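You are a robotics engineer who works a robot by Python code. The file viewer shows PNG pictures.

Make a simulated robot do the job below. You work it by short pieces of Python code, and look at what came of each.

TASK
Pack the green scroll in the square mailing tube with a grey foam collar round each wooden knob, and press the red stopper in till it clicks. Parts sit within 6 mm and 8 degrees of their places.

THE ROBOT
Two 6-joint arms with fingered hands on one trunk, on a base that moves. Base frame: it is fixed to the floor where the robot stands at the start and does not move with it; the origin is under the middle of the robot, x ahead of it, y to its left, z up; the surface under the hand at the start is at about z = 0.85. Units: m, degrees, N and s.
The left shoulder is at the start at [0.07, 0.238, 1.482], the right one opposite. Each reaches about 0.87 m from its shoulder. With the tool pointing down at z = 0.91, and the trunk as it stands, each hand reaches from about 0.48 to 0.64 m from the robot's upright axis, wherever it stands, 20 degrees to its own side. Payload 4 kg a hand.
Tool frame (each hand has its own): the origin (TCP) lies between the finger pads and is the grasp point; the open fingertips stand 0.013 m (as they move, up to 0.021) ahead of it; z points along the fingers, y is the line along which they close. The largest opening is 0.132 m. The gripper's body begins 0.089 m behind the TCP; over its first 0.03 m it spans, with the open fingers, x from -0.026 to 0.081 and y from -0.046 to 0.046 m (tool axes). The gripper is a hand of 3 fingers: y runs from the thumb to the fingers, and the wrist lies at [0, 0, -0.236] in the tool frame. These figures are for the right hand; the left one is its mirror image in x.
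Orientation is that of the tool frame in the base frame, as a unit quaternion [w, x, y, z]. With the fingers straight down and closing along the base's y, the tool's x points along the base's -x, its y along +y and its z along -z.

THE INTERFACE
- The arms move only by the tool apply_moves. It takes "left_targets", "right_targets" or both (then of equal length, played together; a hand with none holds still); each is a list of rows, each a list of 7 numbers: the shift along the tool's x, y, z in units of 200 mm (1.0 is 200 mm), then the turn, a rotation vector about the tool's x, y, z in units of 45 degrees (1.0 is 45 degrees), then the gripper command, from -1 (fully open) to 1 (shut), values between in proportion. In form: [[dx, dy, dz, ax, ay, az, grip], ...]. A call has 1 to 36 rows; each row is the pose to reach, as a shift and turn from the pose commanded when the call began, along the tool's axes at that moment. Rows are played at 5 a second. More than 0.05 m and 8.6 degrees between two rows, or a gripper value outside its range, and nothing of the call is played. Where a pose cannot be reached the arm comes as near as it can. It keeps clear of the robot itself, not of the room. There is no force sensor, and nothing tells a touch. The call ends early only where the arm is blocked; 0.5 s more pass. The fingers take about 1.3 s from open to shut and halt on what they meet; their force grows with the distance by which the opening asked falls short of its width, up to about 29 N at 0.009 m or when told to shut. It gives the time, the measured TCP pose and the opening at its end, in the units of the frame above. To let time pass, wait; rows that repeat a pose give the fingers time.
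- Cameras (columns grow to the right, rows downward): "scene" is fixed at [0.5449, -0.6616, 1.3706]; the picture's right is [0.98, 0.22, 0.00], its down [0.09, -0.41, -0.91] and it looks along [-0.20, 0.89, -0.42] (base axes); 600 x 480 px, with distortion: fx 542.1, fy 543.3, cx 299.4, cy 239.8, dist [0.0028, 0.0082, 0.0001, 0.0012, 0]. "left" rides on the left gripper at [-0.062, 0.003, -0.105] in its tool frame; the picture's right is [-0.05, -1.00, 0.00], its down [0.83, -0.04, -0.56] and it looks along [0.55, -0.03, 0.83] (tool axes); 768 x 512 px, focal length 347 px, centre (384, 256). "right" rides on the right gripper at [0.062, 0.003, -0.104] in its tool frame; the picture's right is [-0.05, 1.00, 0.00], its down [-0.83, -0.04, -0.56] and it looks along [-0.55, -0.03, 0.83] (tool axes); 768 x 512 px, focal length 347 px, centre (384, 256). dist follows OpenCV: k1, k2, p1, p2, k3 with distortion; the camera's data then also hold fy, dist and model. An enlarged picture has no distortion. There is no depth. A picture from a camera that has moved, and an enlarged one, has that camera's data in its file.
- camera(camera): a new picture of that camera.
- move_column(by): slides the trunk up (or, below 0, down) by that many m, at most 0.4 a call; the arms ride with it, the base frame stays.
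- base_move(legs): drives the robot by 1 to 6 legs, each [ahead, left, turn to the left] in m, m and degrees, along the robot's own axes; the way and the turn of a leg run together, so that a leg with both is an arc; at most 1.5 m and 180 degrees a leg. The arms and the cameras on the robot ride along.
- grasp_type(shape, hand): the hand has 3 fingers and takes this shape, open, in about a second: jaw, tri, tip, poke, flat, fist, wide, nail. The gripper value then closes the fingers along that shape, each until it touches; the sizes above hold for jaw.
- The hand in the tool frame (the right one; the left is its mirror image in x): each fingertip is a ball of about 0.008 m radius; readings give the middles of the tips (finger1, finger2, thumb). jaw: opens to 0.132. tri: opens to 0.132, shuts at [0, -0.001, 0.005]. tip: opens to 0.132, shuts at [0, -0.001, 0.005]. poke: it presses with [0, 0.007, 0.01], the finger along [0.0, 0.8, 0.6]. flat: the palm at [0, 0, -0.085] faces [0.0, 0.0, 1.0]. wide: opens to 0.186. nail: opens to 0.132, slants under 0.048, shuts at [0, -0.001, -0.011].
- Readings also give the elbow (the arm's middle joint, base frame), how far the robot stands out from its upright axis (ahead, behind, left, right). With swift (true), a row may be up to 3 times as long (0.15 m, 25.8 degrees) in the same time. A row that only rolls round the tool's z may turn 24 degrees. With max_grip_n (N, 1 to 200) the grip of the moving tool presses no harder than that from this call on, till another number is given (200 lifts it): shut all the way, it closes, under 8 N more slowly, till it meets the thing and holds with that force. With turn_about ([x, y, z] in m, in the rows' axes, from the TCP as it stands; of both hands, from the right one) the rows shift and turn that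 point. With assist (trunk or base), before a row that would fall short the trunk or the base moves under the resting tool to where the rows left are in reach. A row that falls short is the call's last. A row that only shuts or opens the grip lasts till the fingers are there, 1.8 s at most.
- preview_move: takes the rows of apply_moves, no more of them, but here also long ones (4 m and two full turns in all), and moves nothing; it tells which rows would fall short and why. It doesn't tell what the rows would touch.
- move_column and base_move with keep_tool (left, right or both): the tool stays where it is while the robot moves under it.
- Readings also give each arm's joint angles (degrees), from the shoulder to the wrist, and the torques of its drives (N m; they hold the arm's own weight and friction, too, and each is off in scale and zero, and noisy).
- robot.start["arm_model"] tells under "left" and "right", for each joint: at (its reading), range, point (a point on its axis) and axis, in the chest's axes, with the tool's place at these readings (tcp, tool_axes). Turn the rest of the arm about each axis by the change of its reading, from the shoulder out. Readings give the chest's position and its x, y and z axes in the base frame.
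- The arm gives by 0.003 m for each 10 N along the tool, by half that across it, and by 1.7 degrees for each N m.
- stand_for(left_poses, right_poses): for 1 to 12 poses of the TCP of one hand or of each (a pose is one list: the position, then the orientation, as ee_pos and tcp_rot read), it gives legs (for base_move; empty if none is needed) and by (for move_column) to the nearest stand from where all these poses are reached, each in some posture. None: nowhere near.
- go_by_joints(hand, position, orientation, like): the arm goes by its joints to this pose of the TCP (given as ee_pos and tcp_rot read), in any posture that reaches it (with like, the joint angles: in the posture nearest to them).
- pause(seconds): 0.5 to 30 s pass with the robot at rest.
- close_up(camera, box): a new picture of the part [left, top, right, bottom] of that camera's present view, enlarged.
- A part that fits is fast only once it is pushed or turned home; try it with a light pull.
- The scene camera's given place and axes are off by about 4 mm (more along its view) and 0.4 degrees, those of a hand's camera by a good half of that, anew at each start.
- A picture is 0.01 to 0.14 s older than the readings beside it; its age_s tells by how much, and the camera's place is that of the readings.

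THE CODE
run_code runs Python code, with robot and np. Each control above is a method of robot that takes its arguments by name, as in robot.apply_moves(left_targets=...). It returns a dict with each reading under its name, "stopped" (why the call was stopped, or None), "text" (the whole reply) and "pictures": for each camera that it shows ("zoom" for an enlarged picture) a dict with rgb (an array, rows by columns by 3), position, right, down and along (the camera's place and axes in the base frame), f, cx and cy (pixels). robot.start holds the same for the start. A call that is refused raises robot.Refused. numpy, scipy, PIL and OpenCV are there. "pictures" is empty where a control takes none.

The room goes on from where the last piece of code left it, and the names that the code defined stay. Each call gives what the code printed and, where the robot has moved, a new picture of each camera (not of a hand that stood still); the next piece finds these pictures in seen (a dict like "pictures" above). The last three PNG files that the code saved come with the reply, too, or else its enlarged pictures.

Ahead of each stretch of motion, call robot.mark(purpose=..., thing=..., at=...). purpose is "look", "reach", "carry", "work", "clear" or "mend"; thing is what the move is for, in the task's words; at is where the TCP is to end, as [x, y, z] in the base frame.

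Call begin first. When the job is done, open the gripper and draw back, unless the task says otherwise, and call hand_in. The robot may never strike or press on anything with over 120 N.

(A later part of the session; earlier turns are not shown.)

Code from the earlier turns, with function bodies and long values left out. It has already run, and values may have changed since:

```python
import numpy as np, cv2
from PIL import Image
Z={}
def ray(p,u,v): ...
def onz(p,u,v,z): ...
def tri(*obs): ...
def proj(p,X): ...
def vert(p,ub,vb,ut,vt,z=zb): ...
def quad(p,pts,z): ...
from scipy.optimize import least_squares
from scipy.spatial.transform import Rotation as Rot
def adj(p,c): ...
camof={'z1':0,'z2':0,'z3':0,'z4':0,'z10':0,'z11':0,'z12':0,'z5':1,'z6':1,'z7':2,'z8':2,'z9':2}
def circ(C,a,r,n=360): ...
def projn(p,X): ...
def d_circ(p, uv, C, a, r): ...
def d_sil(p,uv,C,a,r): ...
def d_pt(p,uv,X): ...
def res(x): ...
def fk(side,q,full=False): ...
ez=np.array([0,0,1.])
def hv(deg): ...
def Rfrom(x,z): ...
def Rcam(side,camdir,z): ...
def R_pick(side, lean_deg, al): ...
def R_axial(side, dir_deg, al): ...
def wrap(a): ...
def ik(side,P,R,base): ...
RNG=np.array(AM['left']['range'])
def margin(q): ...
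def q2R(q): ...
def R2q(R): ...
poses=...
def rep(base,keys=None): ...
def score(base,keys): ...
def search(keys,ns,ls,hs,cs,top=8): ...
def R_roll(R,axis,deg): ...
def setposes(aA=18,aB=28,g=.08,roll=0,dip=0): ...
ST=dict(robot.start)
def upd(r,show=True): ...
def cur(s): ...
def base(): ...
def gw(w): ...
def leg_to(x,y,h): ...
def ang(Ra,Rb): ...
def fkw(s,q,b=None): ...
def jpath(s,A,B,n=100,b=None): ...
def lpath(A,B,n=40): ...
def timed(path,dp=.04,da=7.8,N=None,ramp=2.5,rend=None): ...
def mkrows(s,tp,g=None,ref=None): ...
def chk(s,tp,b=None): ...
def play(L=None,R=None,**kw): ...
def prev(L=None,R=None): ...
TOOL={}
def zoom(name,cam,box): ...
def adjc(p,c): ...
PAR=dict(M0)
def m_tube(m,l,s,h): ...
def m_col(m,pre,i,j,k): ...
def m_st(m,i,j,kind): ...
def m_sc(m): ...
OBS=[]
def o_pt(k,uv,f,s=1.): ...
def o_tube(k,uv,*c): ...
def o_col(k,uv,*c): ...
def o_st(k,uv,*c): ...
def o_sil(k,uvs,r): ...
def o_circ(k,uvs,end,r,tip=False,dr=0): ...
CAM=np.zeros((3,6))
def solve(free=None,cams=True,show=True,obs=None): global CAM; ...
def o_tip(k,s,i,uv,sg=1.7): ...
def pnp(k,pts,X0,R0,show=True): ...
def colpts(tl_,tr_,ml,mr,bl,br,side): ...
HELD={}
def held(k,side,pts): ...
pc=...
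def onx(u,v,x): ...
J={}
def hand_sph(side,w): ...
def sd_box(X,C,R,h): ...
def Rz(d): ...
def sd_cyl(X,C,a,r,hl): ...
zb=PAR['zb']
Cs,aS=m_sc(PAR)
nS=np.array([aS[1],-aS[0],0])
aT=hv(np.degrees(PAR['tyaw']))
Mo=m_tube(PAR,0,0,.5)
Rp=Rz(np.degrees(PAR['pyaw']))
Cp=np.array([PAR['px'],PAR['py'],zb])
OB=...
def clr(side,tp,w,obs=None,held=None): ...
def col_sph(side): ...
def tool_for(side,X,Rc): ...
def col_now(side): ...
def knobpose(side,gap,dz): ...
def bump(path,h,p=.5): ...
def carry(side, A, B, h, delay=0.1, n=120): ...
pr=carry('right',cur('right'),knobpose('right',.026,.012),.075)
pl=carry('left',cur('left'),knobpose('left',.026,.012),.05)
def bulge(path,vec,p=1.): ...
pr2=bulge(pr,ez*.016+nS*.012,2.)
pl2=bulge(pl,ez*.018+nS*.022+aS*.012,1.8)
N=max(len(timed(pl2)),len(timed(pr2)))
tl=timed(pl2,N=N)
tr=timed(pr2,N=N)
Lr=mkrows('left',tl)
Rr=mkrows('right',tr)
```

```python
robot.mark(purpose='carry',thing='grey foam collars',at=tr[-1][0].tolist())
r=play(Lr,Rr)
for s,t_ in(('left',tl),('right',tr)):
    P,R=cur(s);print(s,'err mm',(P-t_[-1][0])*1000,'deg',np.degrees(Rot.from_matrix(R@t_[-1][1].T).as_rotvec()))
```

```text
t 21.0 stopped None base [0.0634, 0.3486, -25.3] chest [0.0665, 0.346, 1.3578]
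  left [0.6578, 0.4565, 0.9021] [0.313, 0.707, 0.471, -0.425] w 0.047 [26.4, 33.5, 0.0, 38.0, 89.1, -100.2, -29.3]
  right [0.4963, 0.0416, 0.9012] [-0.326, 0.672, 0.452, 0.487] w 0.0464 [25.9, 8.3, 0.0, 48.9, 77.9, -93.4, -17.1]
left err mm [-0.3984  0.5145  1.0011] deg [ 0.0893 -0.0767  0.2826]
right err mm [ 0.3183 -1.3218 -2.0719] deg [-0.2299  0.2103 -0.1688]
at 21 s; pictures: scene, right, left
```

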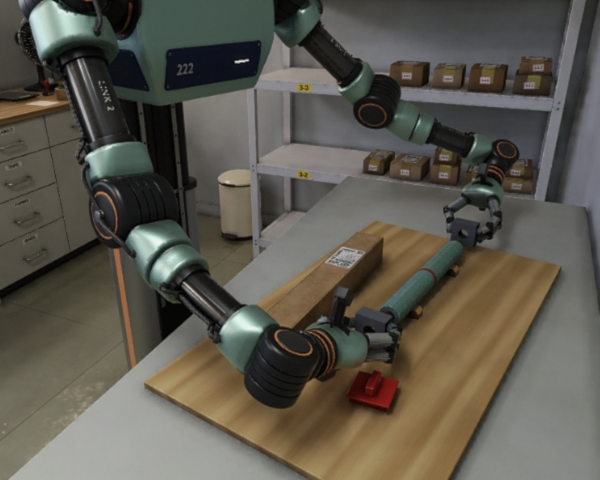

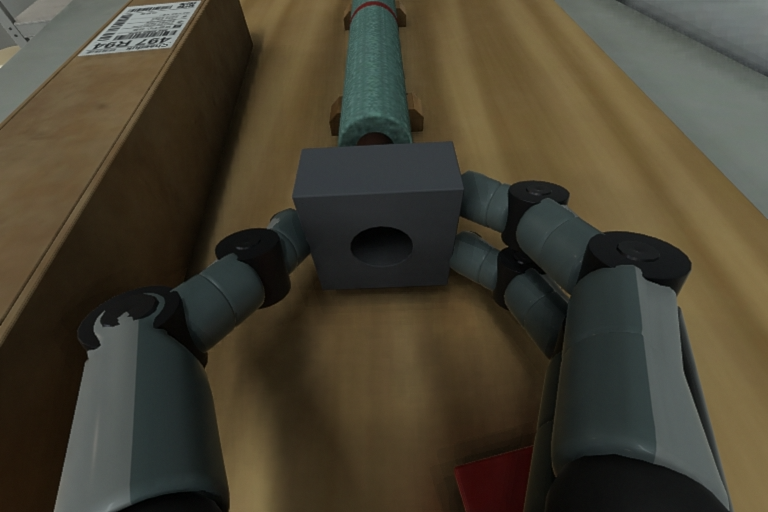

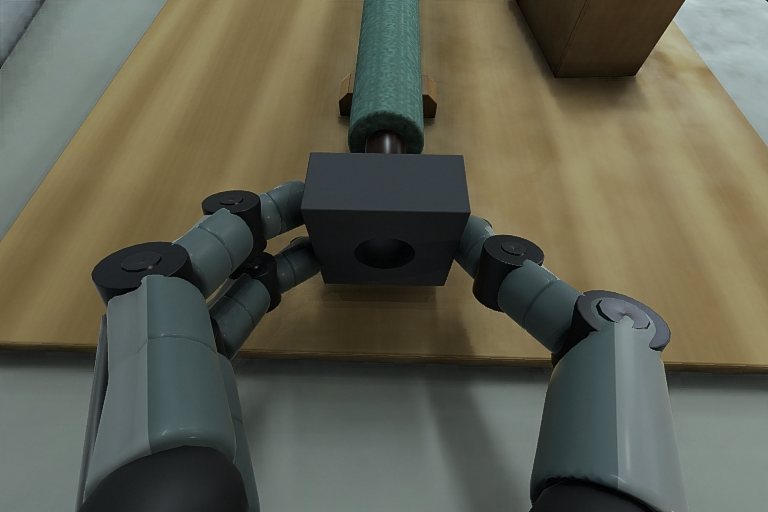

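```python
zoom('e1','right',[282,75,468,199])
zoom('e2','left',[284,75,488,211])
zoom('e3','scene',[435,205,505,261])
for k in('e1','e2'):
    p=adjc(Z[k],CAM[camof[k]]);im=p['rgb'].copy();s=-1 if k=='e1' else 1
    for C_,r_ in((Cs+s*aS*.153,.019),(Cs+s*aS*.153,.0098),(Cs+s*aS*.173,.0098)):
        for uv in projn(p,circ(C_,aS,r_,60)):cv2.circle(im,(int(round(uv[0])),int(round(uv[1]))),1,(255,255,0),-1)
    side='right' if k=='e1' else 'left';X,Rc=col_now(side)
    for i in(-1,1):
        for j in(-1,1):
            for l in(-1,1):
                uv=proj(p,X+Rc@[i*.02505,j*.02505,l*.0117]);cv2.circle(im,(int(round(uv[0])),int(round(uv[1]))),2,(255,0,0),-1)
    Image.fromarray(im).save(k+'o.png')
```

```text
at 21 s; pictures: e3.png, e1o.png, e2o.png
```

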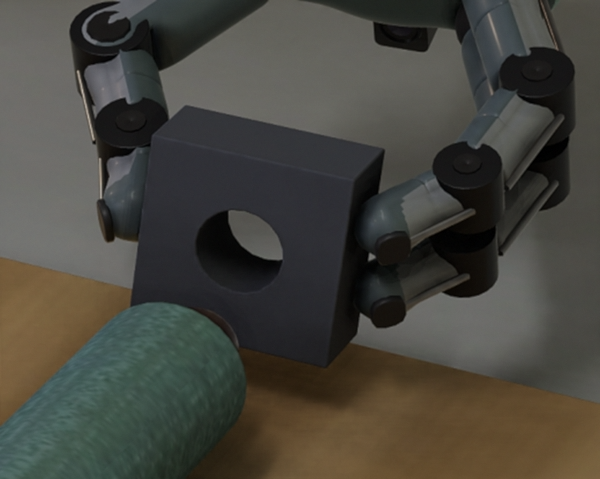

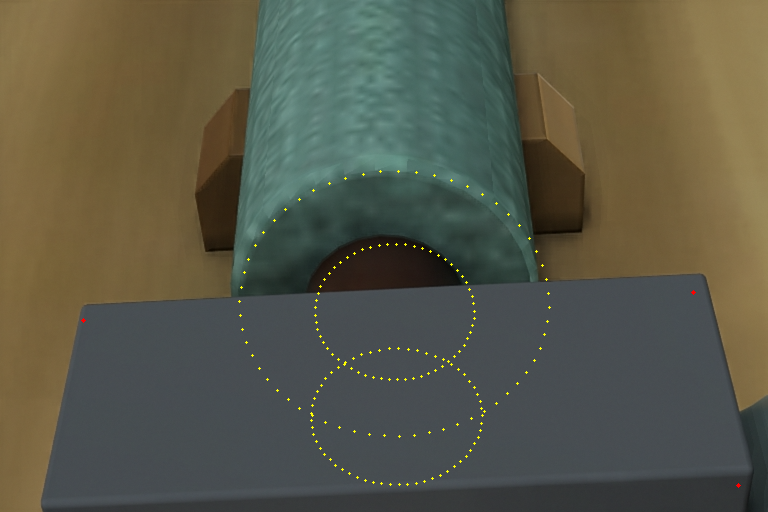

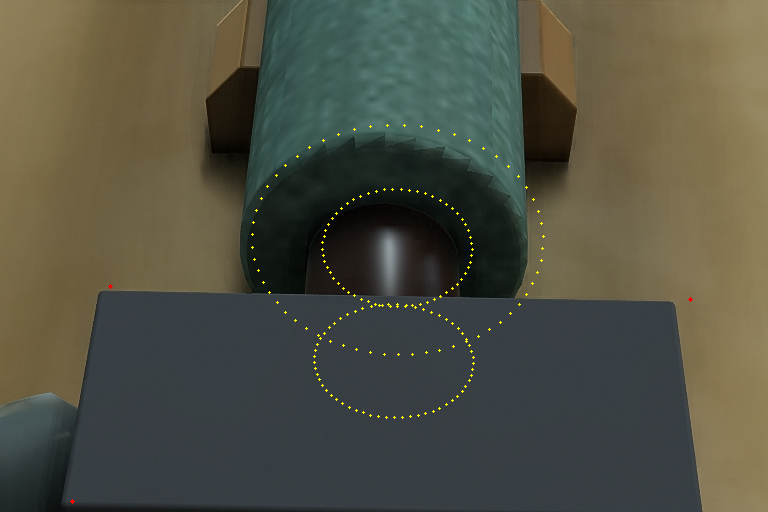

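```python
done=set()
for k in TOOL:
    P,R=TOOL[k];p=Z[k];key=(camof[k],tuple(P))
    if key in done:continue
    done.add(key);print(k,camof[k],R.T@(p['position']-P),R.T@p['along'],R.T@p['right'])
# rests as fixed marks
PAR.update(rw=.0302,r1=.1025,rh=.0094)
def m_rest(m,end,s,k):
    C,a=m_sc(m);n=np.array([a[1],-a[0],0]);X=C+a*end*m['r1']+n*s*m['rw'];X[2]=m['zb']+k*m['rh'];return X
def o_rest(k,uv,*c):o_pt(k,uv,lambda m:m_rest(m,*c),1.5)
o_rest('z10',(478,296),-1,1,0);o_rest('z10',(482,249),-1,1,1);o_rest('d3',(339,215),-1,-1,0)
o_rest('e1',(205,251),-1,-1,0);o_rest('e1',(582,232),-1,1,0);o_rest('e1',(195,195),-1,-1,1);o_rest('e1',(585,175),-1,1,1)
o_rest('e2',(211,152),1,1,0);o_rest('e2',(569,161),1,-1,0);o_rest('e2',(206,98),1,1,1);o_rest('e2',(577,108),1,-1,1)
o_rest('z11',(340,405),1,1,0);o_rest('z6',(587,279),1,1,0);o_rest('a1',(511,56),1,1,0);o_rest('a1',(529,61),1,1,1)
o_sil('e1',[(259,5),(235,260),(504,5),(536,255)],'sr');o_sil('e2',[(266,5),(243,215),(518,5),(526,215)],'sr')
o_circ('e1',[(385,235),(320,268),(450,262)],-1,'kr');o_circ('e2',[(387,204),(322,228),(445,230)],1,'kr');o_sil('e2',[(305,285),(459,290)],'kr')
solve()
```

```text
z5 1 [ 0.0622  0.0031 -0.1048] [-0.5544 -0.0298  0.8318] [-0.0527  0.9986  0.0006]
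z7 2 [-0.0632  0.0036 -0.1019] [ 0.5556 -0.0281  0.8309] [-0.0512 -0.9987  0.0004]
a1 2 [-0.0633  0.0039 -0.104 ] [ 0.5536 -0.0283  0.8324] [-0.0496 -0.9988 -0.001 ]
a2 1 [ 0.0637  0.0025 -0.1056] [-0.556  -0.0278  0.8308] [-0.0529  0.9986 -0.0019]
b1 1 [ 0.0613  0.0036 -0.1068] [-0.5553 -0.0281  0.8312] [-0.0534  0.9986 -0.0019]
b2 2 [-0.0628  0.0023 -0.1045] [ 0.5561 -0.03    0.8306] [-0.0524 -0.9987 -0.001 ]
d1 1 [ 0.0613  0.0024 -0.1033] [-0.5541 -0.0297  0.8319] [-0.0535  0.9986  0.0001]
d2 2 [-0.0624  0.0028 -0.1039] [ 0.555  -0.0295  0.8313] [-0.0534 -0.9986  0.0002]
e1 1 [ 0.0633  0.0033 -0.105 ] [-0.5552 -0.0307  0.8312] [-0.0508  0.9987  0.003 ]
e2 2 [-0.0616  0.0037 -0.1038] [ 0.5532 -0.0286  0.8326] [-0.0521 -0.9986  0.0002]
{'zb': (0.8633, 0.37), 'tx': (0.3576, 0.36), 'ty': (-0.0036, 0.5), 'tyaw': (73.3, 0.07), 'tw': (0.0572, 0.18), 'tl': (0.3724, 0.62), 'sx': (0.5782, 0.3), 'sy': (0.2518, 0.39), 'sz': (0.887, 0.38), 'syaw': (68.2, 0.07), 'sr': (0.0189, 0.08), 'sl': (0.3068, 0.77), 'kr': (0.0098, 0.11), 'kl': (0.023, 0.23), 'ker': (0.0075, 0.19), 'bx': (0.7238, 0.36), 'by': (0.251, 0.33), 'byaw': (-6.63, 0.17), 'cw': (0.05, 0.13), 'ch': (0.0233, 0.2), 'ax': (0.3688, 0.34), 'ay': (-0.059, 0.48), 'ayaw': (-40.38, 0.22), 'px': (0.5123, 0.38), 'py': (-0.0608, 0.47), 'pyaw': (79.53, 0.2), 'pw': (0.0576, 0.24), 'ph': (0.0129, 0.39), 'hl': (0.0386, 0.32), 'hw': (0.0113, 0.3), 'hh': (0.028, 0.43), 'hr': (0.0108, 0.13), 'pi': (0.0493, 1.11), 'rw': (0.0299, 0.16), 'r1': (0.1019, 0.47), 'rh': (0.0097, 0.37)}
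[[-0.0015  0.0008  0.0058  0.0009 -0.0006  0.0004]
 [ 0.0007 -0.0002  0.0018 -0.0009  0.0034 -0.0024]
 [-0.0021 -0.001  -0.0044 -0.0014  0.0029  0.0029]]
shots mm [[-0.6, -0.9, 0.1, 0.1, -0.3, -0.9], [0.3, 0.3, -0.1, 0.1, 1.9, -0.8], [0.3, 0.2, 0.0, -0.4, 1.1, 0.6], [-0.0, -0.1, 0.1, 0.2, -0.4, 0.5], [-0.1, 0.0, -0.1, -0.1, -1.4, 0.2], [0.1, 0.2, -0.2, -0.4, 1.5, 1.2], [-0.5, -0.0, 0.1, 0.1, -0.6, -0.3], [1.0, -0.2, -0.1, 0.4, 1.4, 0.5], [-0.3, 0.0, 0.1, -0.3, -2.0, -0.9]]
big [(11, 'b3', [-0.3, 1.8]), (44, 'z1', [-0.4, -1.8]), (63, 'z2', [3.1, 1.8]), (131, 'c1', [-1.7, -1.1]), (134, 'c3', [-1.7, -1.2]), (135, 'b3', [0.0, -1.7]), (140, 'c5', [-0.2, -1.6]), (141, 'c3', [2.4, -3.2]), (142, 'c3', [-0.1, 1.9]), (144, 'd3', [-3.1]), (146, 'd3', [1.9])]
at 21 s; pictures: none, as the robot has not moved
```

```python
SH={}
def solve(free=None,cams=True,show=True,obs=None):
    global CAM
    obs=obs or OBS;free=list(PAR) if free is None else free;ks=sorted({o[0] for o in obs})
    shot={k:(camof[k],tuple(np.round(Z[k]['position'],4))) for k in ks};shots=sorted({v for v in shot.values() if v[0]>0})
    sig=np.array([[.004,.004,.006,.007,.007,.007],[.002]*3+[.004]*3,[.002]*3+[.004]*3]);ss=np.array([.0006]*3+[.0015]*3)
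    def f(x,det=False):
        m=dict(PAR);m.update(zip(free,x));cs=x[len(free):len(free)+18].reshape(3,6) if cams else CAM
        sh=x[len(x)-6*len(shots):].reshape(-1,6) if shots else np.zeros((0,6))
        P={k:adjc(Z[k],cs[camof[k]]+(sh[shots.index(shot[k])] if camof[k] else 0)) for k in ks}
        r=[np.array(fn(P[k],m))/(s*(.0004 if camof[k]==0 else .0003)) for k,s,fn in obs]
        if det:return r,m,cs,sh
        return np.concatenate(r+[(cs/sig).ravel()*cams,(sh/ss).ravel()])
    x0=np.r_[[PAR[k] for k in free],CAM.ravel() if cams else [],np.concatenate([SH.get(s,np.zeros(6)) for s in shots]) if shots else []]
    sol=least_squares(f,x0,loss='soft_l1',x_scale=.001,ftol=1e-5)
    r,m,cs,sh=f(sol.x,True);PAR.update(m);CAM=cs.copy();SH.update(zip(shots,sh))
    sd=np.sqrt(np.diag(np.linalg.pinv(sol.jac.T@sol.jac)))
    if show:
        print({k:(round(float(np.degrees(PAR[k])),2) if 'yaw' in k else round(float(PAR[k]),4),round(float(np.degrees(e) if 'yaw' in k else e*1000),2)) for k,e in zip(free,sd)})
        print('big',[(i,o[0],np.round(x,1).tolist()) for i,(o,x) in enumerate(zip(obs,r)) if np.abs(x).max()>1.6])
def cam(k):
    return adjc(Z[k],CAM[camof[k]]+SH.get((camof[k],tuple(np.round(Z[k]['position'],4))),0))
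def camB(p):return np.stack([p['right'],p['down'],p['along']],1)
# collars as held: rigid with the cameras
CH={}
def heldcam(k,side,pts):
    p=cam(k);X,Rc=pnp(p,pts,TOOL[k][0]+TOOL[k][1]@HELD[side][0],TOOL[k][1]@HELD[side][1]);B=camB(p);CH[side]=(B.T@(X-p['position']),B.T@Rc)
heldcam('d1','right',colpts((137,49),(609,26),(107,199),(645,173),(203,490),(591,474),'right'))
heldcam('d2','left',colpts((136,33),(652,46),(102,228),(676,243),(182,477),(586,487),'left'))
def colw(p,side):
    B=camB(p);return p['position']+B@CH[side][0],B@CH[side][1]
solve()
zb=PAR['zb'];Cs,aS=m_sc(PAR);nS=np.array([aS[1],-aS[0],0])
for k,side in(('e1','right'),('e2','left')):
    X,Rc=colw(cam(k),side);X2,R2=col_now(side)
    print(side,'along,lat,height',(X-Cs)@aS,(X-Cs)@nS,X[2]-zb,'| by TCP',(X2-Cs)@aS,(X2-Cs)@nS,X2[2]-zb);print(np.degrees(Rot.from_matrix(Rfrom(ez,aS*(1 if side=='right' else -1)).T@Rc).as_rotvec()))
    print([proj(cam(k),X+Rc@[.025,j*.025,l*.0117]).round(0).tolist() for j in(-1,1) for l in(1,-1)])
X,Rc=colw(cam('e2'),'left')
for uv,c in [((152,136),(1,1,1)),((353,181),(1,-1,1)),((327,367),(-1,-1,1)),((186,105),(1,1,-1)),((385,149),(1,-1,-1))]:print(uv,proj(cam('e3'),X+Rc@(np.array(c)*[.025,.025,.0117])))
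```

```text
pnp res [ 0.4  0.7 -0.2  0.2 -0.7 -0.4  0.6  0.1  0.  -0.1 -0.1 -0.4]
pnp res [-0.2  1.9  0.7  1.4 -1.3 -0.6  1.  -1.2 -0.1 -1.  -0.3 -0.5]
{'zb': (0.8634, 0.41), 'tx': (0.3575, 0.38), 'ty': (-0.0039, 0.54), 'tyaw': (73.33, 0.08), 'tw': (0.0573, 0.18), 'tl': (0.3725, 0.7), 'sx': (0.578, 0.35), 'sy': (0.2518, 0.45), 'sz': (0.8872, 0.42), 'syaw': (68.24, 0.07), 'sr': (0.0189, 0.08), 'sl': (0.3071, 0.82), 'kr': (0.0098, 0.11), 'kl': (0.023, 0.23), 'ker': (0.0074, 0.19), 'bx': (0.7237, 0.4), 'by': (0.2509, 0.35), 'byaw': (-6.61, 0.17), 'cw': (0.05, 0.14), 'ch': (0.0234, 0.2), 'ax': (0.3687, 0.37), 'ay': (-0.0593, 0.52), 'ayaw': (-40.36, 0.22), 'px': (0.5122, 0.41), 'py': (-0.061, 0.52), 'pyaw': (79.55, 0.2), 'pw': (0.0576, 0.25), 'ph': (0.0129, 0.4), 'hl': (0.0386, 0.32), 'hw': (0.0113, 0.3), 'hh': (0.028, 0.44), 'hr': (0.0108, 0.13), 'pi': (0.0495, 1.08), 'rw': (0.0299, 0.16), 'r1': (0.102, 0.47), 'rh': (0.0097, 0.37)}
big [(11, 'b3', [-0.3, 1.9]), (44, 'z1', [-0.4, -1.8]), (63, 'z2', [2.9, 1.7]), (141, 'c3', [2.3, -3.2]), (142, 'c3', [-0.1, 2.0]), (144, 'd3', [-3.2]), (146, 'd3', [1.9])]
right along,lat,height -0.21691322864030196 0.0024885963335274162 0.036492639064662824 | by TCP -0.21538694866214625 0.0007693941962378754 0.034907700423747356
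[ 0.0212 -0.321   0.0198]
[[83.0, 305.0], [42.0, 503.0], [706.0, 274.0], [755.0, 469.0]]
left along,lat,height 0.21301376882712916 -0.0012793570251879956 0.0382756879375713 | by TCP 0.21347038767798543 -0.0006733659873587941 0.038018524149958766
[0.3016 0.0003 0.1483]
[[99.0, 291.0], [60.0, 507.0], [677.0, 305.0], [704.0, 523.0]]
(152, 136) [153.8536 135.6597]
(353, 181) [355.2573 179.5288]
(327, 367) [328.3864 366.6459]
(186, 105) [186.1912 105.9473]
(385, 149) [385.2037 148.4726]
at 21 s; pictures: none, as the robot has not moved
```

```python
def rel(side,dX,rv=np.zeros(3),about=None):
    P,R=cur(side);Q=Rot.from_rotvec(np.radians(rv)).as_matrix();c=P if about is None else about
    return c+dX+Q@(P-c),Q@R
def curve(side,B,first,n=40):
    # the part 'first' of the shift is done early, the rest evenly
    A=cur(side);lp=lpath(A,B,n);out=[]
    for u,(P,R) in zip(np.linspace(0,1,n),lp):
        e=1-(1-u)**2;out.append((P+first*(e-u),R))
    return out
T_={}
for k,side,s,h in(('e1','right',-1,.0361),('e2','left',1,.0382)):
    X,Rc=colw(cam(k),side);d=aS*(s*(.1765+.003+.0117)-(X-Cs)@aS);lat=-nS*((X-Cs)@nS)+ez*(.0254-h)
    rv=np.degrees(Rot.from_matrix(Rfrom(ez,-s*aS)@Rc.T).as_rotvec())
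    T_[side]=timed(curve(side,rel(side,d+lat,rv,X),lat*.5),N=5)
clr('right',T_['right'],.047,held=col_sph('right'));clr('left',T_['left'],.047,held=col_sph('left'))
robot.mark(purpose='carry',thing='grey foam collars',at=T_['right'][-1][0].tolist())
r=play(mkrows('left',T_['left']),mkrows('right',T_['right']))
zoom('f1','right',[282,75,468,199])
zoom('f2','left',[284,75,488,211])
zoom('f3','scene',[430,215,500,271])
```

```text
right {'board': (-0.0008, 4, [-0.027, 0.024, 0.007]), 'tube': (0.0168, 2, [0.0, -0.058, -0.047]), 'stop': (0.006, 1, [-0.012, 0.046, -0.068]), 'scroll': (0.002, 4, [0.004, -0.001, 0.022]), 'rests': (0.0749, 4, [-0.02, -0.026, 0.029])}
left {'board': (0.0001, 4, [0.016, 0.025, 0.028]), 'tube': (0.154, 4, [-0.0, -0.032, 0.005]), 'stop': (0.4638, 4, [0.016, 0.025, 0.028]), 'scroll': (0.004, 4, [-0.007, 0.001, 0.016]), 'rests': (0.077, 4, [0.016, 0.025, 0.028])}
t 22.3 stopped None base [0.0634, 0.3486, -25.3] chest [0.0667, 0.3461, 1.3578]
  left [0.6485, 0.4346, 0.889] [0.311, 0.709, 0.468, -0.427] w 0.047 [25.7, 31.0, 0.0, 38.8, 87.7, -98.5, -29.3]
  right [0.5051, 0.0666, 0.891] [-0.328, 0.673, 0.447, 0.49] w 0.0464 [25.1, 5.5, 0.0, 48.3, 76.3, -91.0, -17.5]
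at 22 s; pictures: scene, right, left, f1.png, f2.png, f3.png
```

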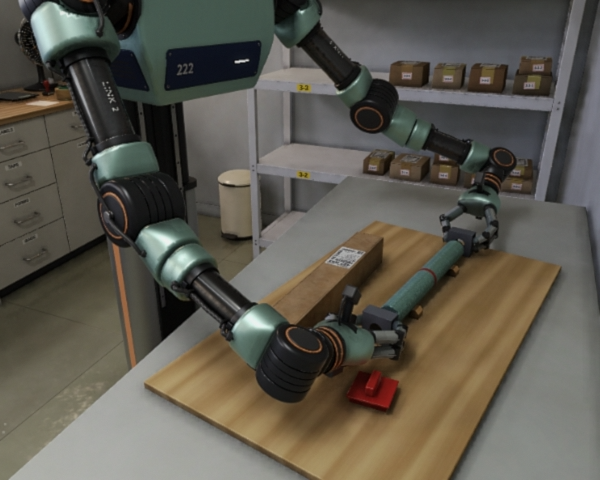

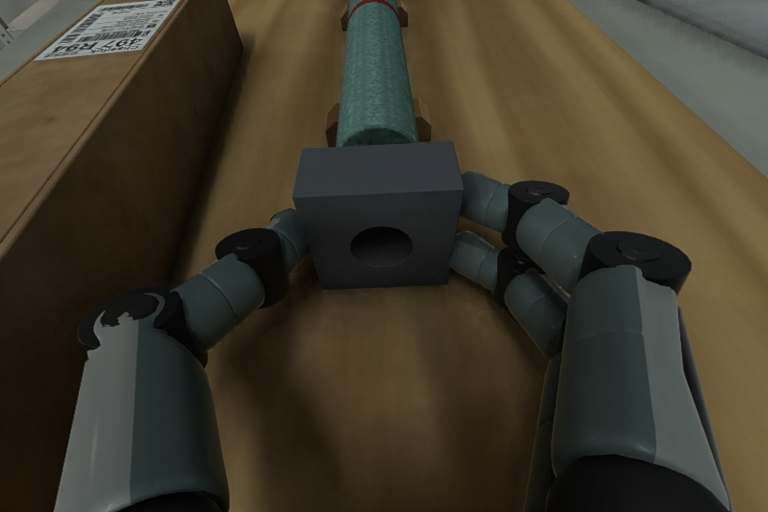

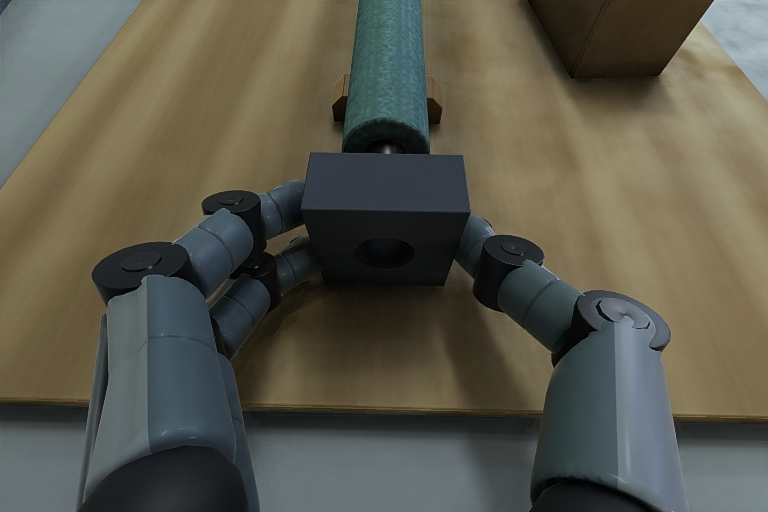

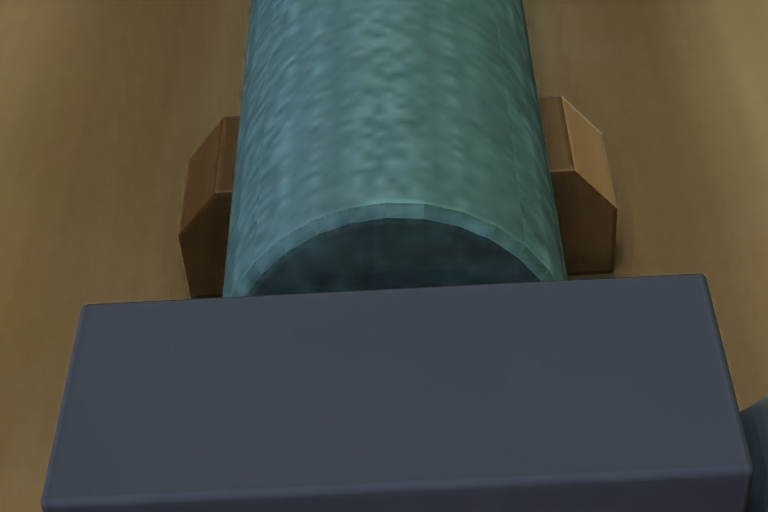

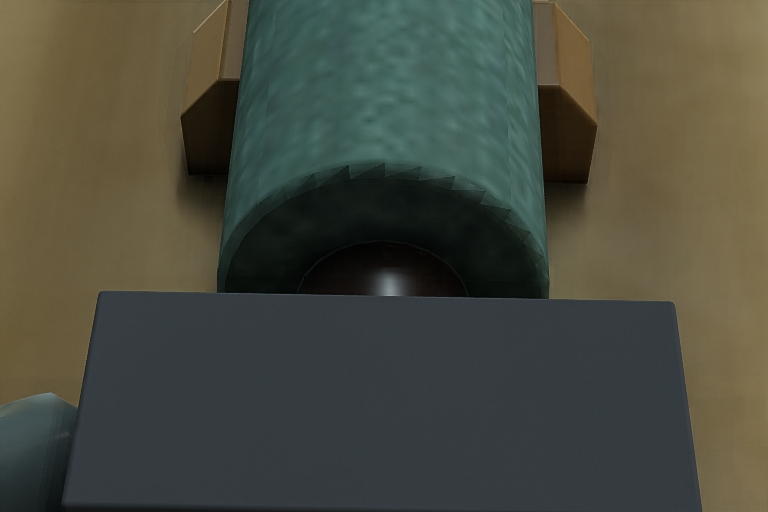

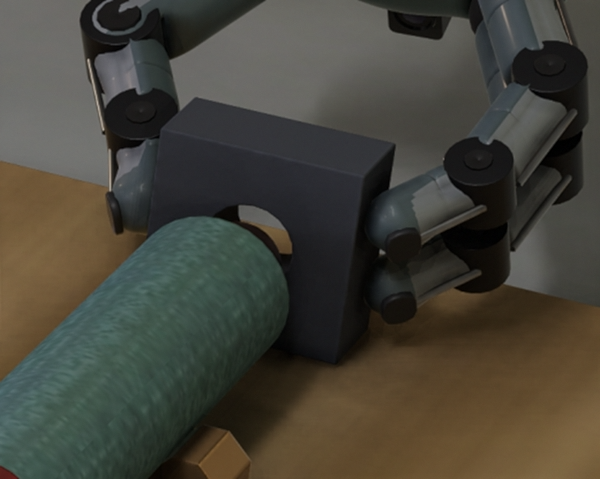

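```python
n0=len(OBS)
o_rest('f1',(190,298),-1,-1,0);o_rest('f1',(613,271),-1,1,0);o_rest('f1',(179,237),-1,-1,1);o_rest('f1',(617,208),-1,1,1)
o_rest('f2',(188,174),1,1,0);o_rest('f2',(587,183),1,-1,0);o_rest('f2',(181,117),1,1,1);o_rest('f2',(598,126),1,-1,1)
o_sil('f1',[(251,5),(223,290),(523,5),(566,272)],'sr');o_sil('f2',[(250,5),(218,270),(531,5),(549,270)],'sr')
o_circ('f2',[(383,241),(320,263),(447,266)],1,'kr')
solve(free=[],cams=False,obs=OBS[n0:])
for k,side in(('f1','right'),('f2','left')):
    X,Rc=colw(cam(k),side);X2,R2=col_now(side)
    print(side,'along,lat,height',np.array([(X-Cs)@aS,(X-Cs)@nS,X[2]-zb]),'| by TCP',np.array([(X2-Cs)@aS,(X2-Cs)@nS,X2[2]-zb]));print(np.degrees(Rot.from_matrix(Rfrom(ez,aS*(1 if side=='right' else -1)).T@Rc).as_rotvec()))
X,Rc=colw(cam('f2'),'left')
for uv,c in [((161,130),(1,1,1)),((363,177),(1,-1,1)),((335,364),(-1,-1,1)),((196,97),(1,1,-1)),((396,143),(1,-1,-1))]:print(uv,proj(cam('f3'),X+Rc@(np.array(c)*[.025,.025,.0117])))
```

```text
{}
big []
right along,lat,height [-0.1895  0.0003  0.0252] | by TCP [-0.1889 -0.0003  0.0248]
[-0.5687  0.0809  0.2645]
left along,lat,height [ 0.1908 -0.0006  0.0249] | by TCP [ 0.1897 -0.0012  0.0249]
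[-0.1135 -0.032   0.1472]
(161, 130) [160.9229 129.7599]
(363, 177) [363.3583 176.4874]
(335, 364) [336.8462 364.2371]
(196, 97) [194.8387  98.5964]
(396, 143) [394.9025 143.8852]
at 22 s; pictures: none, as the robot has not moved
```

```python
tr=timed(curve('right',rel('right',aS*.0238-nS*.0002+ez*.0002),-nS*.0002),N=7)
tl=timed(curve('left',rel('left',-aS*.0249+nS*.0006+ez*.0003),nS*.0006),N=7)
robot.mark(purpose='work',thing='grey foam collars onto the wooden knobs',at=tr[-1][0].tolist())
r=play(mkrows('left',tl),mkrows('right',tr))
zoom('g1','right',[258,113,504,297])
zoom('g2','left',[262,122,506,294])
zoom('g3','scene',[355,215,495,350])
```

```text
t 24.1 stopped None base [0.0634, 0.3486, -25.3] chest [0.0669, 0.3461, 1.3578]
  left [0.6402, 0.4112, 0.889] [0.311, 0.708, 0.469, -0.427] w 0.047 [22.3, 29.6, 0.0, 45.9, 88.6, -96.4, -25.0]
  right [0.5128, 0.0886, 0.8918] [-0.326, 0.671, 0.448, 0.492] w 0.0467 [24.2, 3.2, 0.0, 49.9, 74.8, -89.6, -16.9]
at 24 s; pictures: scene, right, left, g1.png, g2.png, g3.png
```

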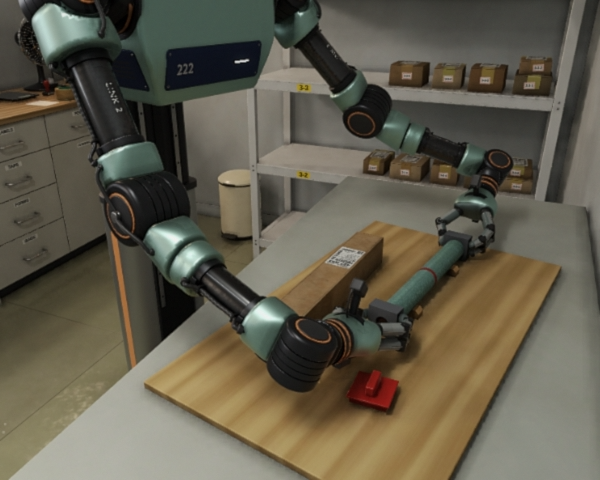

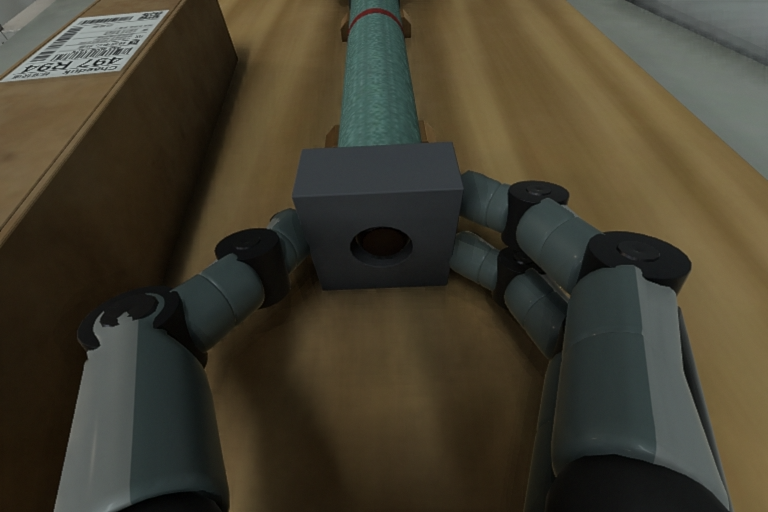

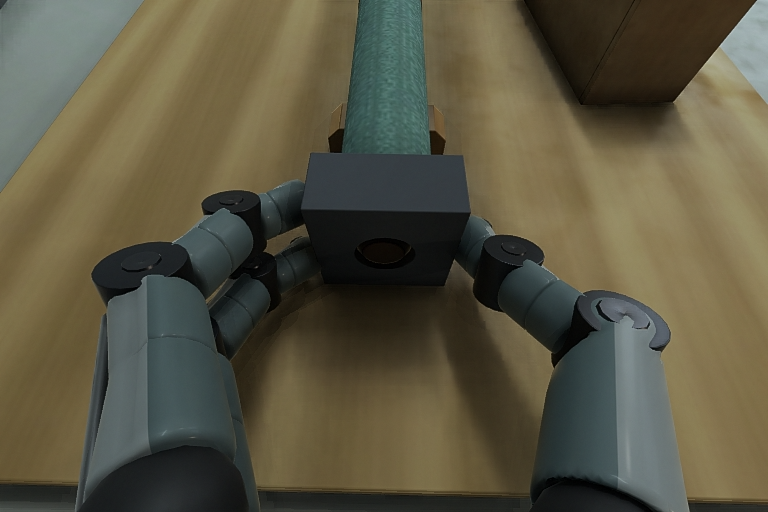

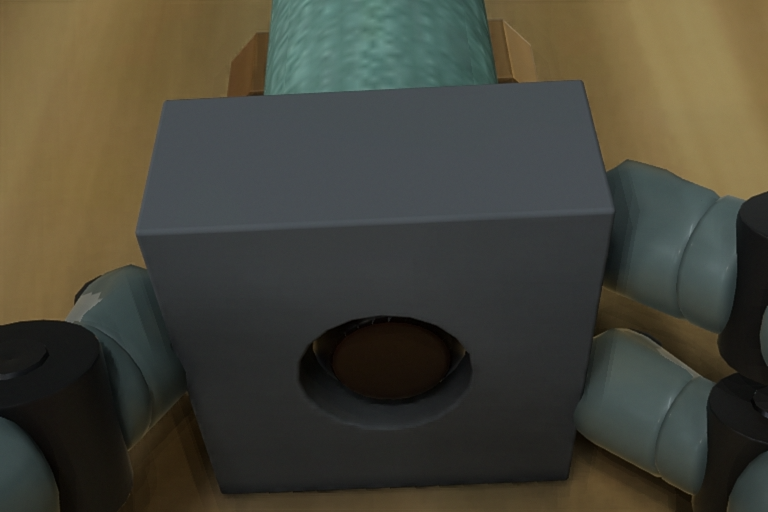

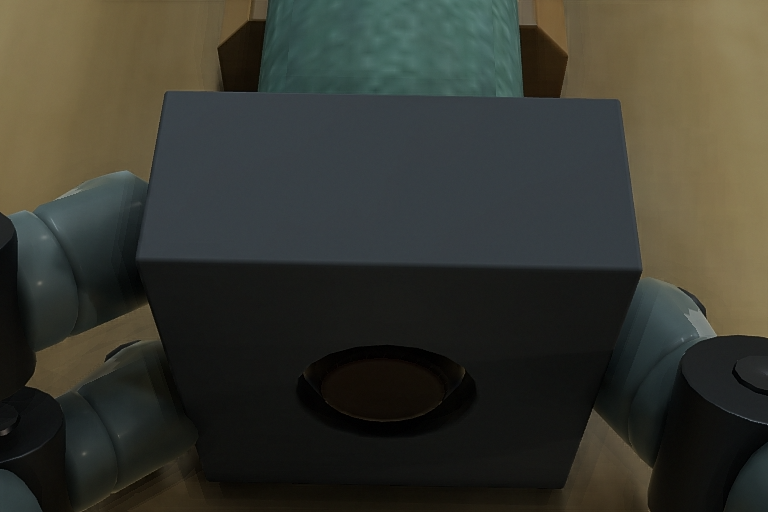

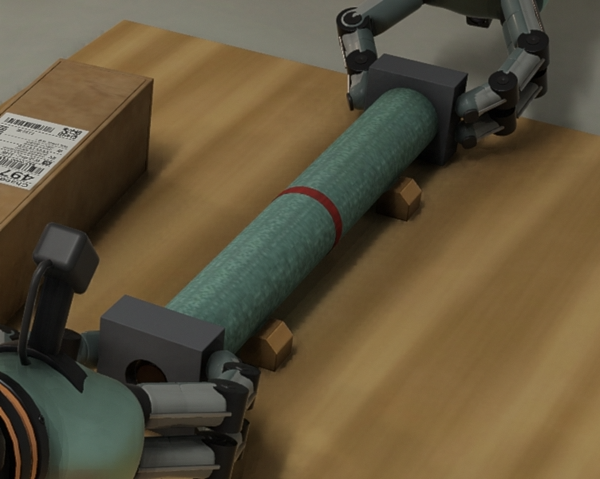

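```python
XB=np.r_[(Cs+aS*.1655)[:2],zb+.025];XA=np.r_[(Cs-aS*.1655)[:2],zb+.025]
OB['colB']=lambda X:sd_box(X,XB,Rfrom(ez,aS),[.025,.025,.0117])
RLs=R_roll(R_pick('left',np.degrees(PAR['syaw'])+180,0),aS,-15)
gL=(np.r_[(Cs+aS*.05)[:2],zb+.0243]-RLs@[0,-.0005,.0036],RLs)
A=cur('left');n=100
jp=lpath(A,gL,n)
pl=[]
for u,(P,R) in zip(np.linspace(0,1,n),jp):
    v=u*u*(3-2*u);pl.append((A[0]+(gL[0]-A[0])*v+ez*.045*np.sin(np.pi*u),R))
tl=[A,A]+timed(pl,rend=3.5)
ws=[.060,.072]+[.072]*(len(tl)-6)+[.069,.066,.063,.060]
chk('left',tl);clr('left',tl[2:],ws[2:],obs=['board','tube','scroll','rests','colB'])
Lr=mkrows('left',tl,[gw(w) for w in ws]);prev(Lr)
```

```text
left 14 rows; margin [18, 18, 19, 22, 25, 27, 26, 22, 18, 16, 16, 14, 12, 11] elbow z min 1.046 tcp z min 0.889
left {'board': (0.0055, 11, [-0.0, -0.038, 0.005]), 'tube': (0.0318, 10, [-0.0, -0.06, -0.047]), 'scroll': (0.0104, 11, [-0.0, -0.038, 0.005]), 'rests': (0.0157, 11, [0.012, 0.038, 0.005]), 'colB': (0.0092, 1, [-0.012, 0.044, 0.005])}
left hand would fall short: row 13, 14 (row 13: the arm would meet the robot's body; short by 0.004 m and 2.0 degrees; the last pose is in reach with the trunk moved by 0.1 m; with assist the robot looks for a place from which the rows are in reach)
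left fingertips at the last pose, as now bent (base frame): [[0.624, 0.275, 0.896], [0.631, 0.298, 0.895], [0.571, 0.31, 0.88]]
at 24 s; pictures: scene
```

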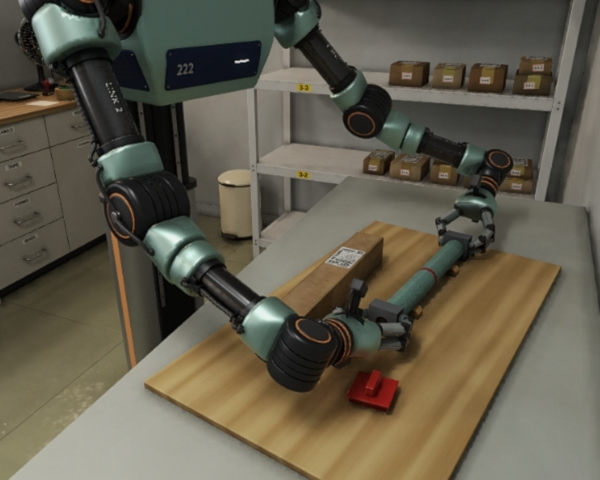

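```python
def pv(side,path):
    rows=mkrows(side,path);return robot.preview_move(**{side+'_targets':rows})['text'].split('\n')[0]
for roll in(-15,-11,-8,-5):
    R_=R_roll(R_pick('left',np.degrees(PAR['syaw'])+180,0),aS,roll);g_=(np.r_[(Cs+aS*.055)[:2],zb+.0243]-R_@[0,-.0005,.0036],R_)
    print(roll,ik('left',*g_,base())[0][1].round(),pv('left',timed(lpath(cur('left'),g_)))[:110])
import re
qc=np.array(ST['left_joint angles'])
for pitch in(-25,-10,5,15,25,35):
    qs=[np.array([pitch,r_,0,95,0,-60,0.]) for r_ in np.arange(8,-23,-2)]
    mid=[qc+(qs[0]-qc)*u for u in np.linspace(0,1,11)[1:-1]]
    t_=pv('left',[fkw('left',q) for q in mid+qs]);m_=re.search(r'row (\d+)',t_)
    print(pitch,qs[int(m_.group(1))-1-len(mid)][1] if m_ else None,t_[:150])
```

```text
-15 [  7. -11.   0. 102. -12. -93.   1.] every row is in reach
-11 [ 10. -10.   0.  99. -11. -98.   2.] every row is in reach
-8 [  12.  -10.    0.   97.  -10. -100.    2.] every row is in reach
-5 [  14.   -9.    0.   94.   -9. -103.    3.] every row is in reach
-25 -10.0 left hand would fall short: row 19, 20, 21, 22, 23, 24, 25 (row 19: the arm would meet the robot's body; short by 0.006 m and 1.0 degrees; no clear po
-10 -12.0 left hand would fall short: row 20, 21, 22, 23, 24, 25 (row 20: the arm would meet the robot's body; short by 0.02 m and 2.0 degrees; no clear posture
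5 -12.0 left hand would fall short: row 20, 21, 22, 23, 24, 25 (row 20: the arm would meet the robot's body; short by 0.02 m and 2.0 degrees; the last pose is
15 -10.0 left hand would fall short: row 19, 20, 21, 22, 23, 24, 25 (row 19: the arm would meet the robot's body; short by 0.005 m and 1.0 degrees; the last po
25 -12.0 left hand would fall short: row 20, 21, 22, 23, 24, 25 (row 20: the arm would meet the robot's body; short by 0.007 m and 1.0 degrees; the last pose i
35 -16.0 left hand would fall short: row 22, 23, 24, 25 (row 22: the arm would meet the robot's body; short by 0.015 m and 2.0 degrees; the last pose is in rea
at 24 s; pictures: scene
```

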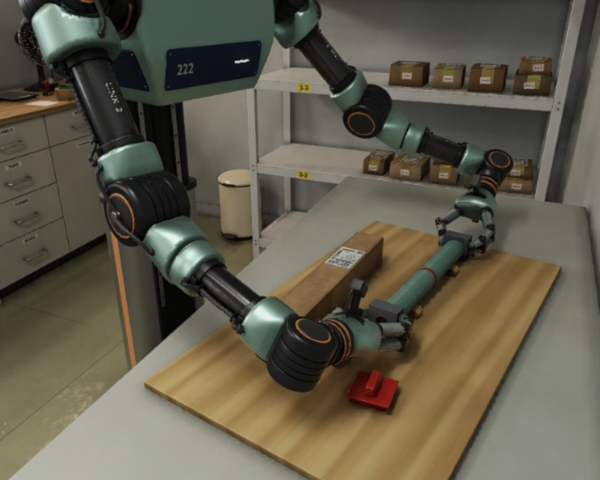

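```python
def margin(q):
    m=np.minimum(q-RNG[:,0],RNG[:,1]-q);m[2]=99;m[3]=min(m[3],q[3]-15)
    m[1]=min(m[1],q[1]-np.interp(q[0],[20,25,35,55],[-10.3,-11.2,-14.5,-22]));return m.min()
aT=hv(np.degrees(PAR['tyaw']));nT=np.array([aT[1],-aT[0],0]);Mo=m_tube(PAR,0,0,.5);St=np.array([PAR['px'],PAR['py'],zb+.026])
setposes(18,26,.057,-10,5)
poses['tube']=('left',Mo+aT*.18,R_roll(R_pick('left',253.3,0),aT,0))
poses['tubef']=('left',Mo+aT*.26,R_roll(R_pick('left',253.3,0),aT,0))
poses['stop']=('right',St,R_pick('right',79.5,12));poses['stop2']=('right',St,R_pick('right',259.5,12))
G=([0,-.05,-.1,-.15,-.2,-.25],[-.35,-.3,-.25,-.2,-.15,-.1,-.05,0,.05,.1,.15],[-30,-20,-10,0,10,20],[0,-.05,-.1,-.15])
for keys in(['insL0','insL1','rear0','rear05'],['rear05','rear1','tube'],['rear05','rear1','tube','stop','stopin'],['rear05','rear1','tubef','stop','stopin'],['rear05','rear1','tubef','stop2','stopin'],['rear1','tubef','stop','stopin']):
    print(keys);search(keys,*G,top=5)
```

```text
['insL0', 'insL1', 'rear0', 'rear05']
(np.float64(9.5), -0.25, -0.2, (np.float64(-0.282), np.float64(-0.151), -20, -0.15))
(np.float64(9.1), -0.25, -0.35, (np.float64(-0.31), np.float64(-0.299), 0, -0.1))
(np.float64(8.5), -0.25, -0.3, (np.float64(-0.3), np.float64(-0.249), -10, -0.1))
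(np.float64(8.1), -0.25, -0.35, (np.float64(-0.31), np.float64(-0.299), 0, -0.15))
(np.float64(7.7), -0.2, -0.2, (np.float64(-0.233), np.float64(-0.16), -20, -0.1))
['rear05', 'rear1', 'tube']
(np.float64(11.2), -0.25, 0, (np.float64(-0.246), np.float64(0.046), 0, -0.15))
(np.float64(10.8), -0.2, -0.1, (np.float64(-0.215), np.float64(-0.062), 10, -0.15))
(np.float64(10.5), -0.25, -0.05, (np.float64(-0.255), np.float64(-0.004), 0, -0.15))
(np.float64(8.4), -0.15, -0.1, (np.float64(-0.166), np.float64(-0.071), 10, -0.05))
(np.float64(8.0), -0.2, -0.05, (np.float64(-0.206), np.float64(-0.013), 0, -0.1))
['rear05', 'rear1', 'tube', 'stop', 'stopin']
(np.float64(1.1), -0.1, -0.15, (np.float64(-0.126), np.float64(-0.129), 20, -0.15))
(np.float64(0.7), -0.15, -0.1, (np.float64(-0.166), np.float64(-0.071), 20, -0.15))
(np.float64(0.1), 0, -0.15, (np.float64(-0.027), np.float64(-0.147), 20, 0))
(np.float64(0.1), -0.05, -0.15, (np.float64(-0.076), np.float64(-0.138), 20, -0.05))
(np.float64(-1.4), -0.05, -0.15, (np.float64(-0.076), np.float64(-0.138), 20, -0.1))
['rear05', 'rear1', 'tubef', 'stop', 'stopin']
(np.float64(8.0), -0.1, -0.1, (np.float64(-0.117), np.float64(-0.08), 20, -0.1))
(np.float64(7.5), -0.05, -0.1, (np.float64(-0.067), np.float64(-0.089), 20, 0))
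(np.float64(6.5), -0.1, -0.15, (np.float64(-0.126), np.float64(-0.129), 20, -0.15))
(np.float64(6.0), -0.1, -0.05, (np.float64(-0.107), np.float64(-0.031), 10, -0.1))
(np.float64(4.3), -0.1, -0.05, (np.float64(-0.107), np.float64(-0.031), 20, -0.05))
['rear05', 'rear1', 'tubef', 'stop2', 'stopin']
(np.float64(10.9), -0.15, -0.05, (np.float64(-0.157), np.float64(-0.022), 10, -0.1))
(np.float64(9.9), -0.15, -0.1, (np.float64(-0.166), np.float64(-0.071), 10, -0.15))
(np.float64(9.9), -0.15, -0.05, (np.float64(-0.157), np.float64(-0.022), 10, -0.15))
(np.float64(9.6), -0.15, 0, (np.float64(-0.147), np.float64(0.027), 0, -0.15))
(np.float64(8.3), -0.1, -0.05, (np.float64(-0.107), np.float64(-0.031), 10, 0))
['rear1', 'tubef', 'stop', 'stopin']
(np.float64(10.1), -0.1, -0.15, (np.float64(-0.126), np.float64(-0.129), 20, -0.15))
(np.float64(8.0), -0.1, -0.1, (np.float64(-0.117), np.float64(-0.08), 20, -0.1))
(np.float64(7.5), -0.05, -0.1, (np.float64(-0.067), np.float64(-0.089), 20, 0))
(np.float64(6.3), -0.1, -0.1, (np.float64(-0.117), np.float64(-0.08), 20, -0.15))
(np.float64(6.0), -0.1, -0.05, (np.float64(-0.107), np.float64(-0.031), 10, -0.1))
at 24 s; pictures: none, as the robot has not moved
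```

```python
RLs=R_roll(R_pick('left',np.degrees(PAR['syaw'])+180,0),aS,-10)
gL=(np.r_[(Cs+aS*.057)[:2],zb+.0245]-RLs@[0,-.0005,.004],RLs)
A=cur('left');n=100;jp=lpath(A,gL,n);pl=[]
for u,(P,R) in zip(np.linspace(0,1,n),jp):
    v=u*u*(3-2*u);pl.append((A[0]+(gL[0]-A[0])*v+ez*.04*np.sin(np.pi*u),R))
tl=[A,A]+timed(pl,rend=4)
ws=[.060,.072]+[.072]*(len(tl)-6)+[.068,.064,.060,.056]
chk('left',tl);clr('left',tl[2:],ws[2:],obs=['board','tube','scroll','rests','colB'])
Lr=mkrows('left',tl,[gw(w) for w in ws]);t_=robot.preview_move(left_targets=Lr)['text'];print(t_[:200])
if t_.startswith('every'):
    robot.mark(purpose='reach',thing='green scroll',at=gL[0].tolist())
    r=play(Lr)
    zoom('h1','left',[240,200,540,400])
    zoom('h2','scene',[395,215,495,295])
    P,R=cur('left');print('err',(P-gL[0])*1000)
```

```text
left 14 rows; margin [18, 18, 19, 22, 24, 25, 23, 19, 15, 12, 8, 4, 1, 1] elbow z min 1.051 tcp z min 0.889
left {'board': (0.0095, 0, [0.012, 0.044, 0.005]), 'tube': (0.0364, 10, [-0.0, -0.06, -0.047]), 'scroll': (0.0084, 11, [-0.0, -0.036, 0.005]), 'rests': (0.0085, 11, [0.012, 0.036, 0.005]), 'colB': (0.0093, 1, [-0.012, 0.044, 0.005])}
every row is in reach
left fingertips at the last pose, as now bent (base frame): [[0.627, 0.282, 0.893], [0.634, 0.305, 0.893], [0.573, 0.316, 0.883]]
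t 29.2 stopped None base [0.0634, 0.3486, -25.3] chest [0.0672, 0.346, 1.3593]
  left [0.601, 0.3056, 0.8926] [0.072, 0.826, 0.558, 0.047] w 0.0561 [9.5, -9.3, 0.0, 99.8, -9.8, -99.1, 1.6]
  right [0.5133, 0.0892, 0.891] [-0.326, 0.671, 0.448, 0.492] w 0.0467 [24.2, 3.2, 0.0, 49.9, 74.8, -89.6, -16.8]
err [2.0056 0.8101 0.6456]
at 29 s; pictures: scene, left, h1.png, h2.png
```

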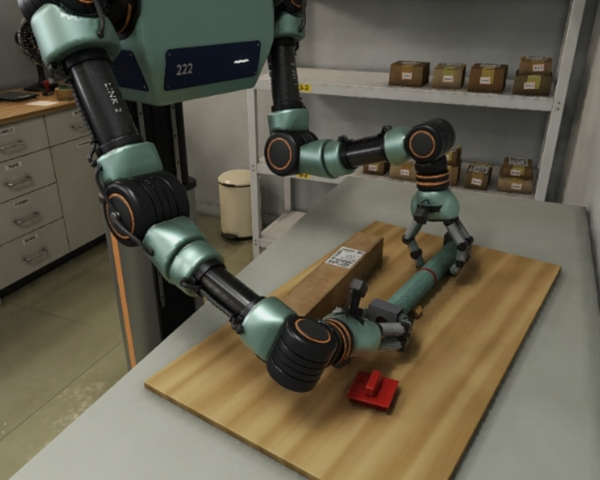

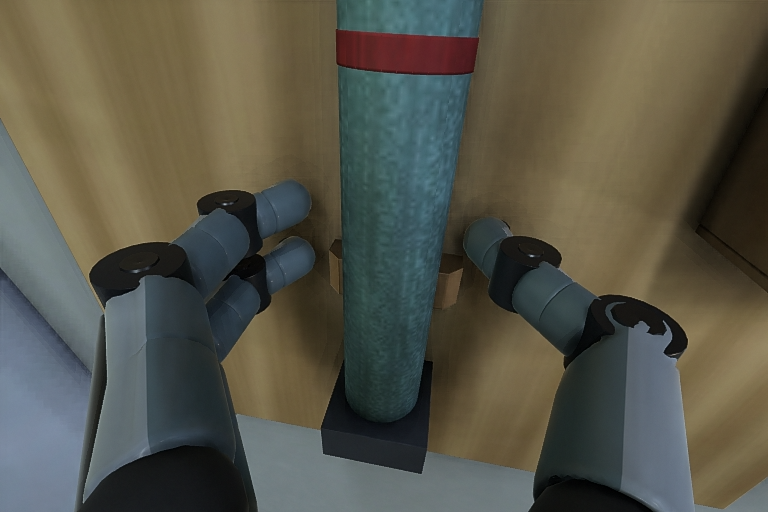

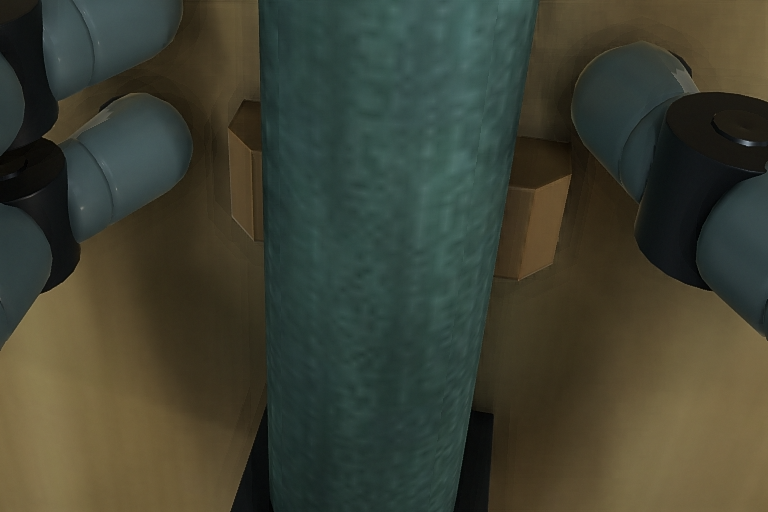

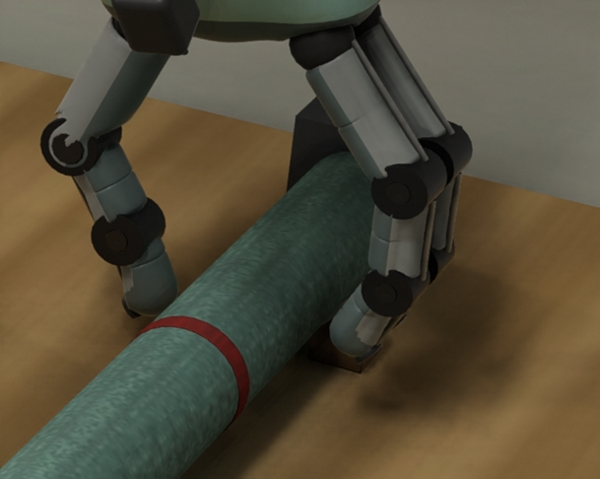

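```python
P,R=cur('left')
tl=[(P-nS*.0013-ez*.0003,R)]*2
robot.mark(purpose='reach',thing='green scroll',at=tl[-1][0].tolist())
r=play(mkrows('left',tl,[gw(.05),1.]),max_grip_n=12)
print(ST['left_fingertips'])
zoom('i1','left',[290,345,470,485])
G=([-.15,-.175,-.2,-.225,-.25],[-.35,-.3,-.25,-.2,-.15,-.1],[-30,-25,-20,-15,-10,-5,0],[-.04])
setposes(18,26,.057,-10,3);search(['insL0','insL1','rear0','rear05'],*G,top=8)
```

```text
t 31.0 stopped None base [0.0634, 0.3486, -25.3] chest [0.0674, 0.3459, 1.3593]
  left [0.5986, 0.3073, 0.8911] [0.072, 0.826, 0.558, 0.046] w 0.0352 [9.1, -9.4, 0.0, 100.1, -9.9, -98.9, 1.5]
  right [0.5134, 0.0892, 0.8911] [-0.327, 0.671, 0.449, 0.492] w 0.0468 [24.2, 3.2, 0.0, 50.0, 74.8, -89.7, -16.8]
[[-0.0125, 0.0247, 0.0051], [0.012, 0.0242, 0.0054], [0.0005, -0.0251, 0.0027]]
(np.float64(6.0), -0.175, -0.25, (np.float64(-0.218), np.float64(-0.214), -15, -0.04))
(np.float64(5.9), -0.2, -0.35, (np.float64(-0.26), np.float64(-0.308), -5, -0.04))
(np.float64(5.6), -0.225, -0.35, (np.float64(-0.285), np.float64(-0.303), 0, -0.04))
(np.float64(5.3), -0.2, -0.35, (np.float64(-0.26), np.float64(-0.308), 0, -0.04))
(np.float64(5.2), -0.15, -0.25, (np.float64(-0.193), np.float64(-0.218), -15, -0.04))
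(np.float64(4.9), -0.175, -0.3, (np.float64(-0.227), np.float64(-0.263), -10, -0.04))
(np.float64(4.8), -0.15, -0.35, (np.float64(-0.211), np.float64(-0.317), 0, -0.04))
(np.float64(4.6), -0.15, -0.2, (np.float64(-0.184), np.float64(-0.169), -20, -0.04))
at 31 s; pictures: scene, left, i1.png
```

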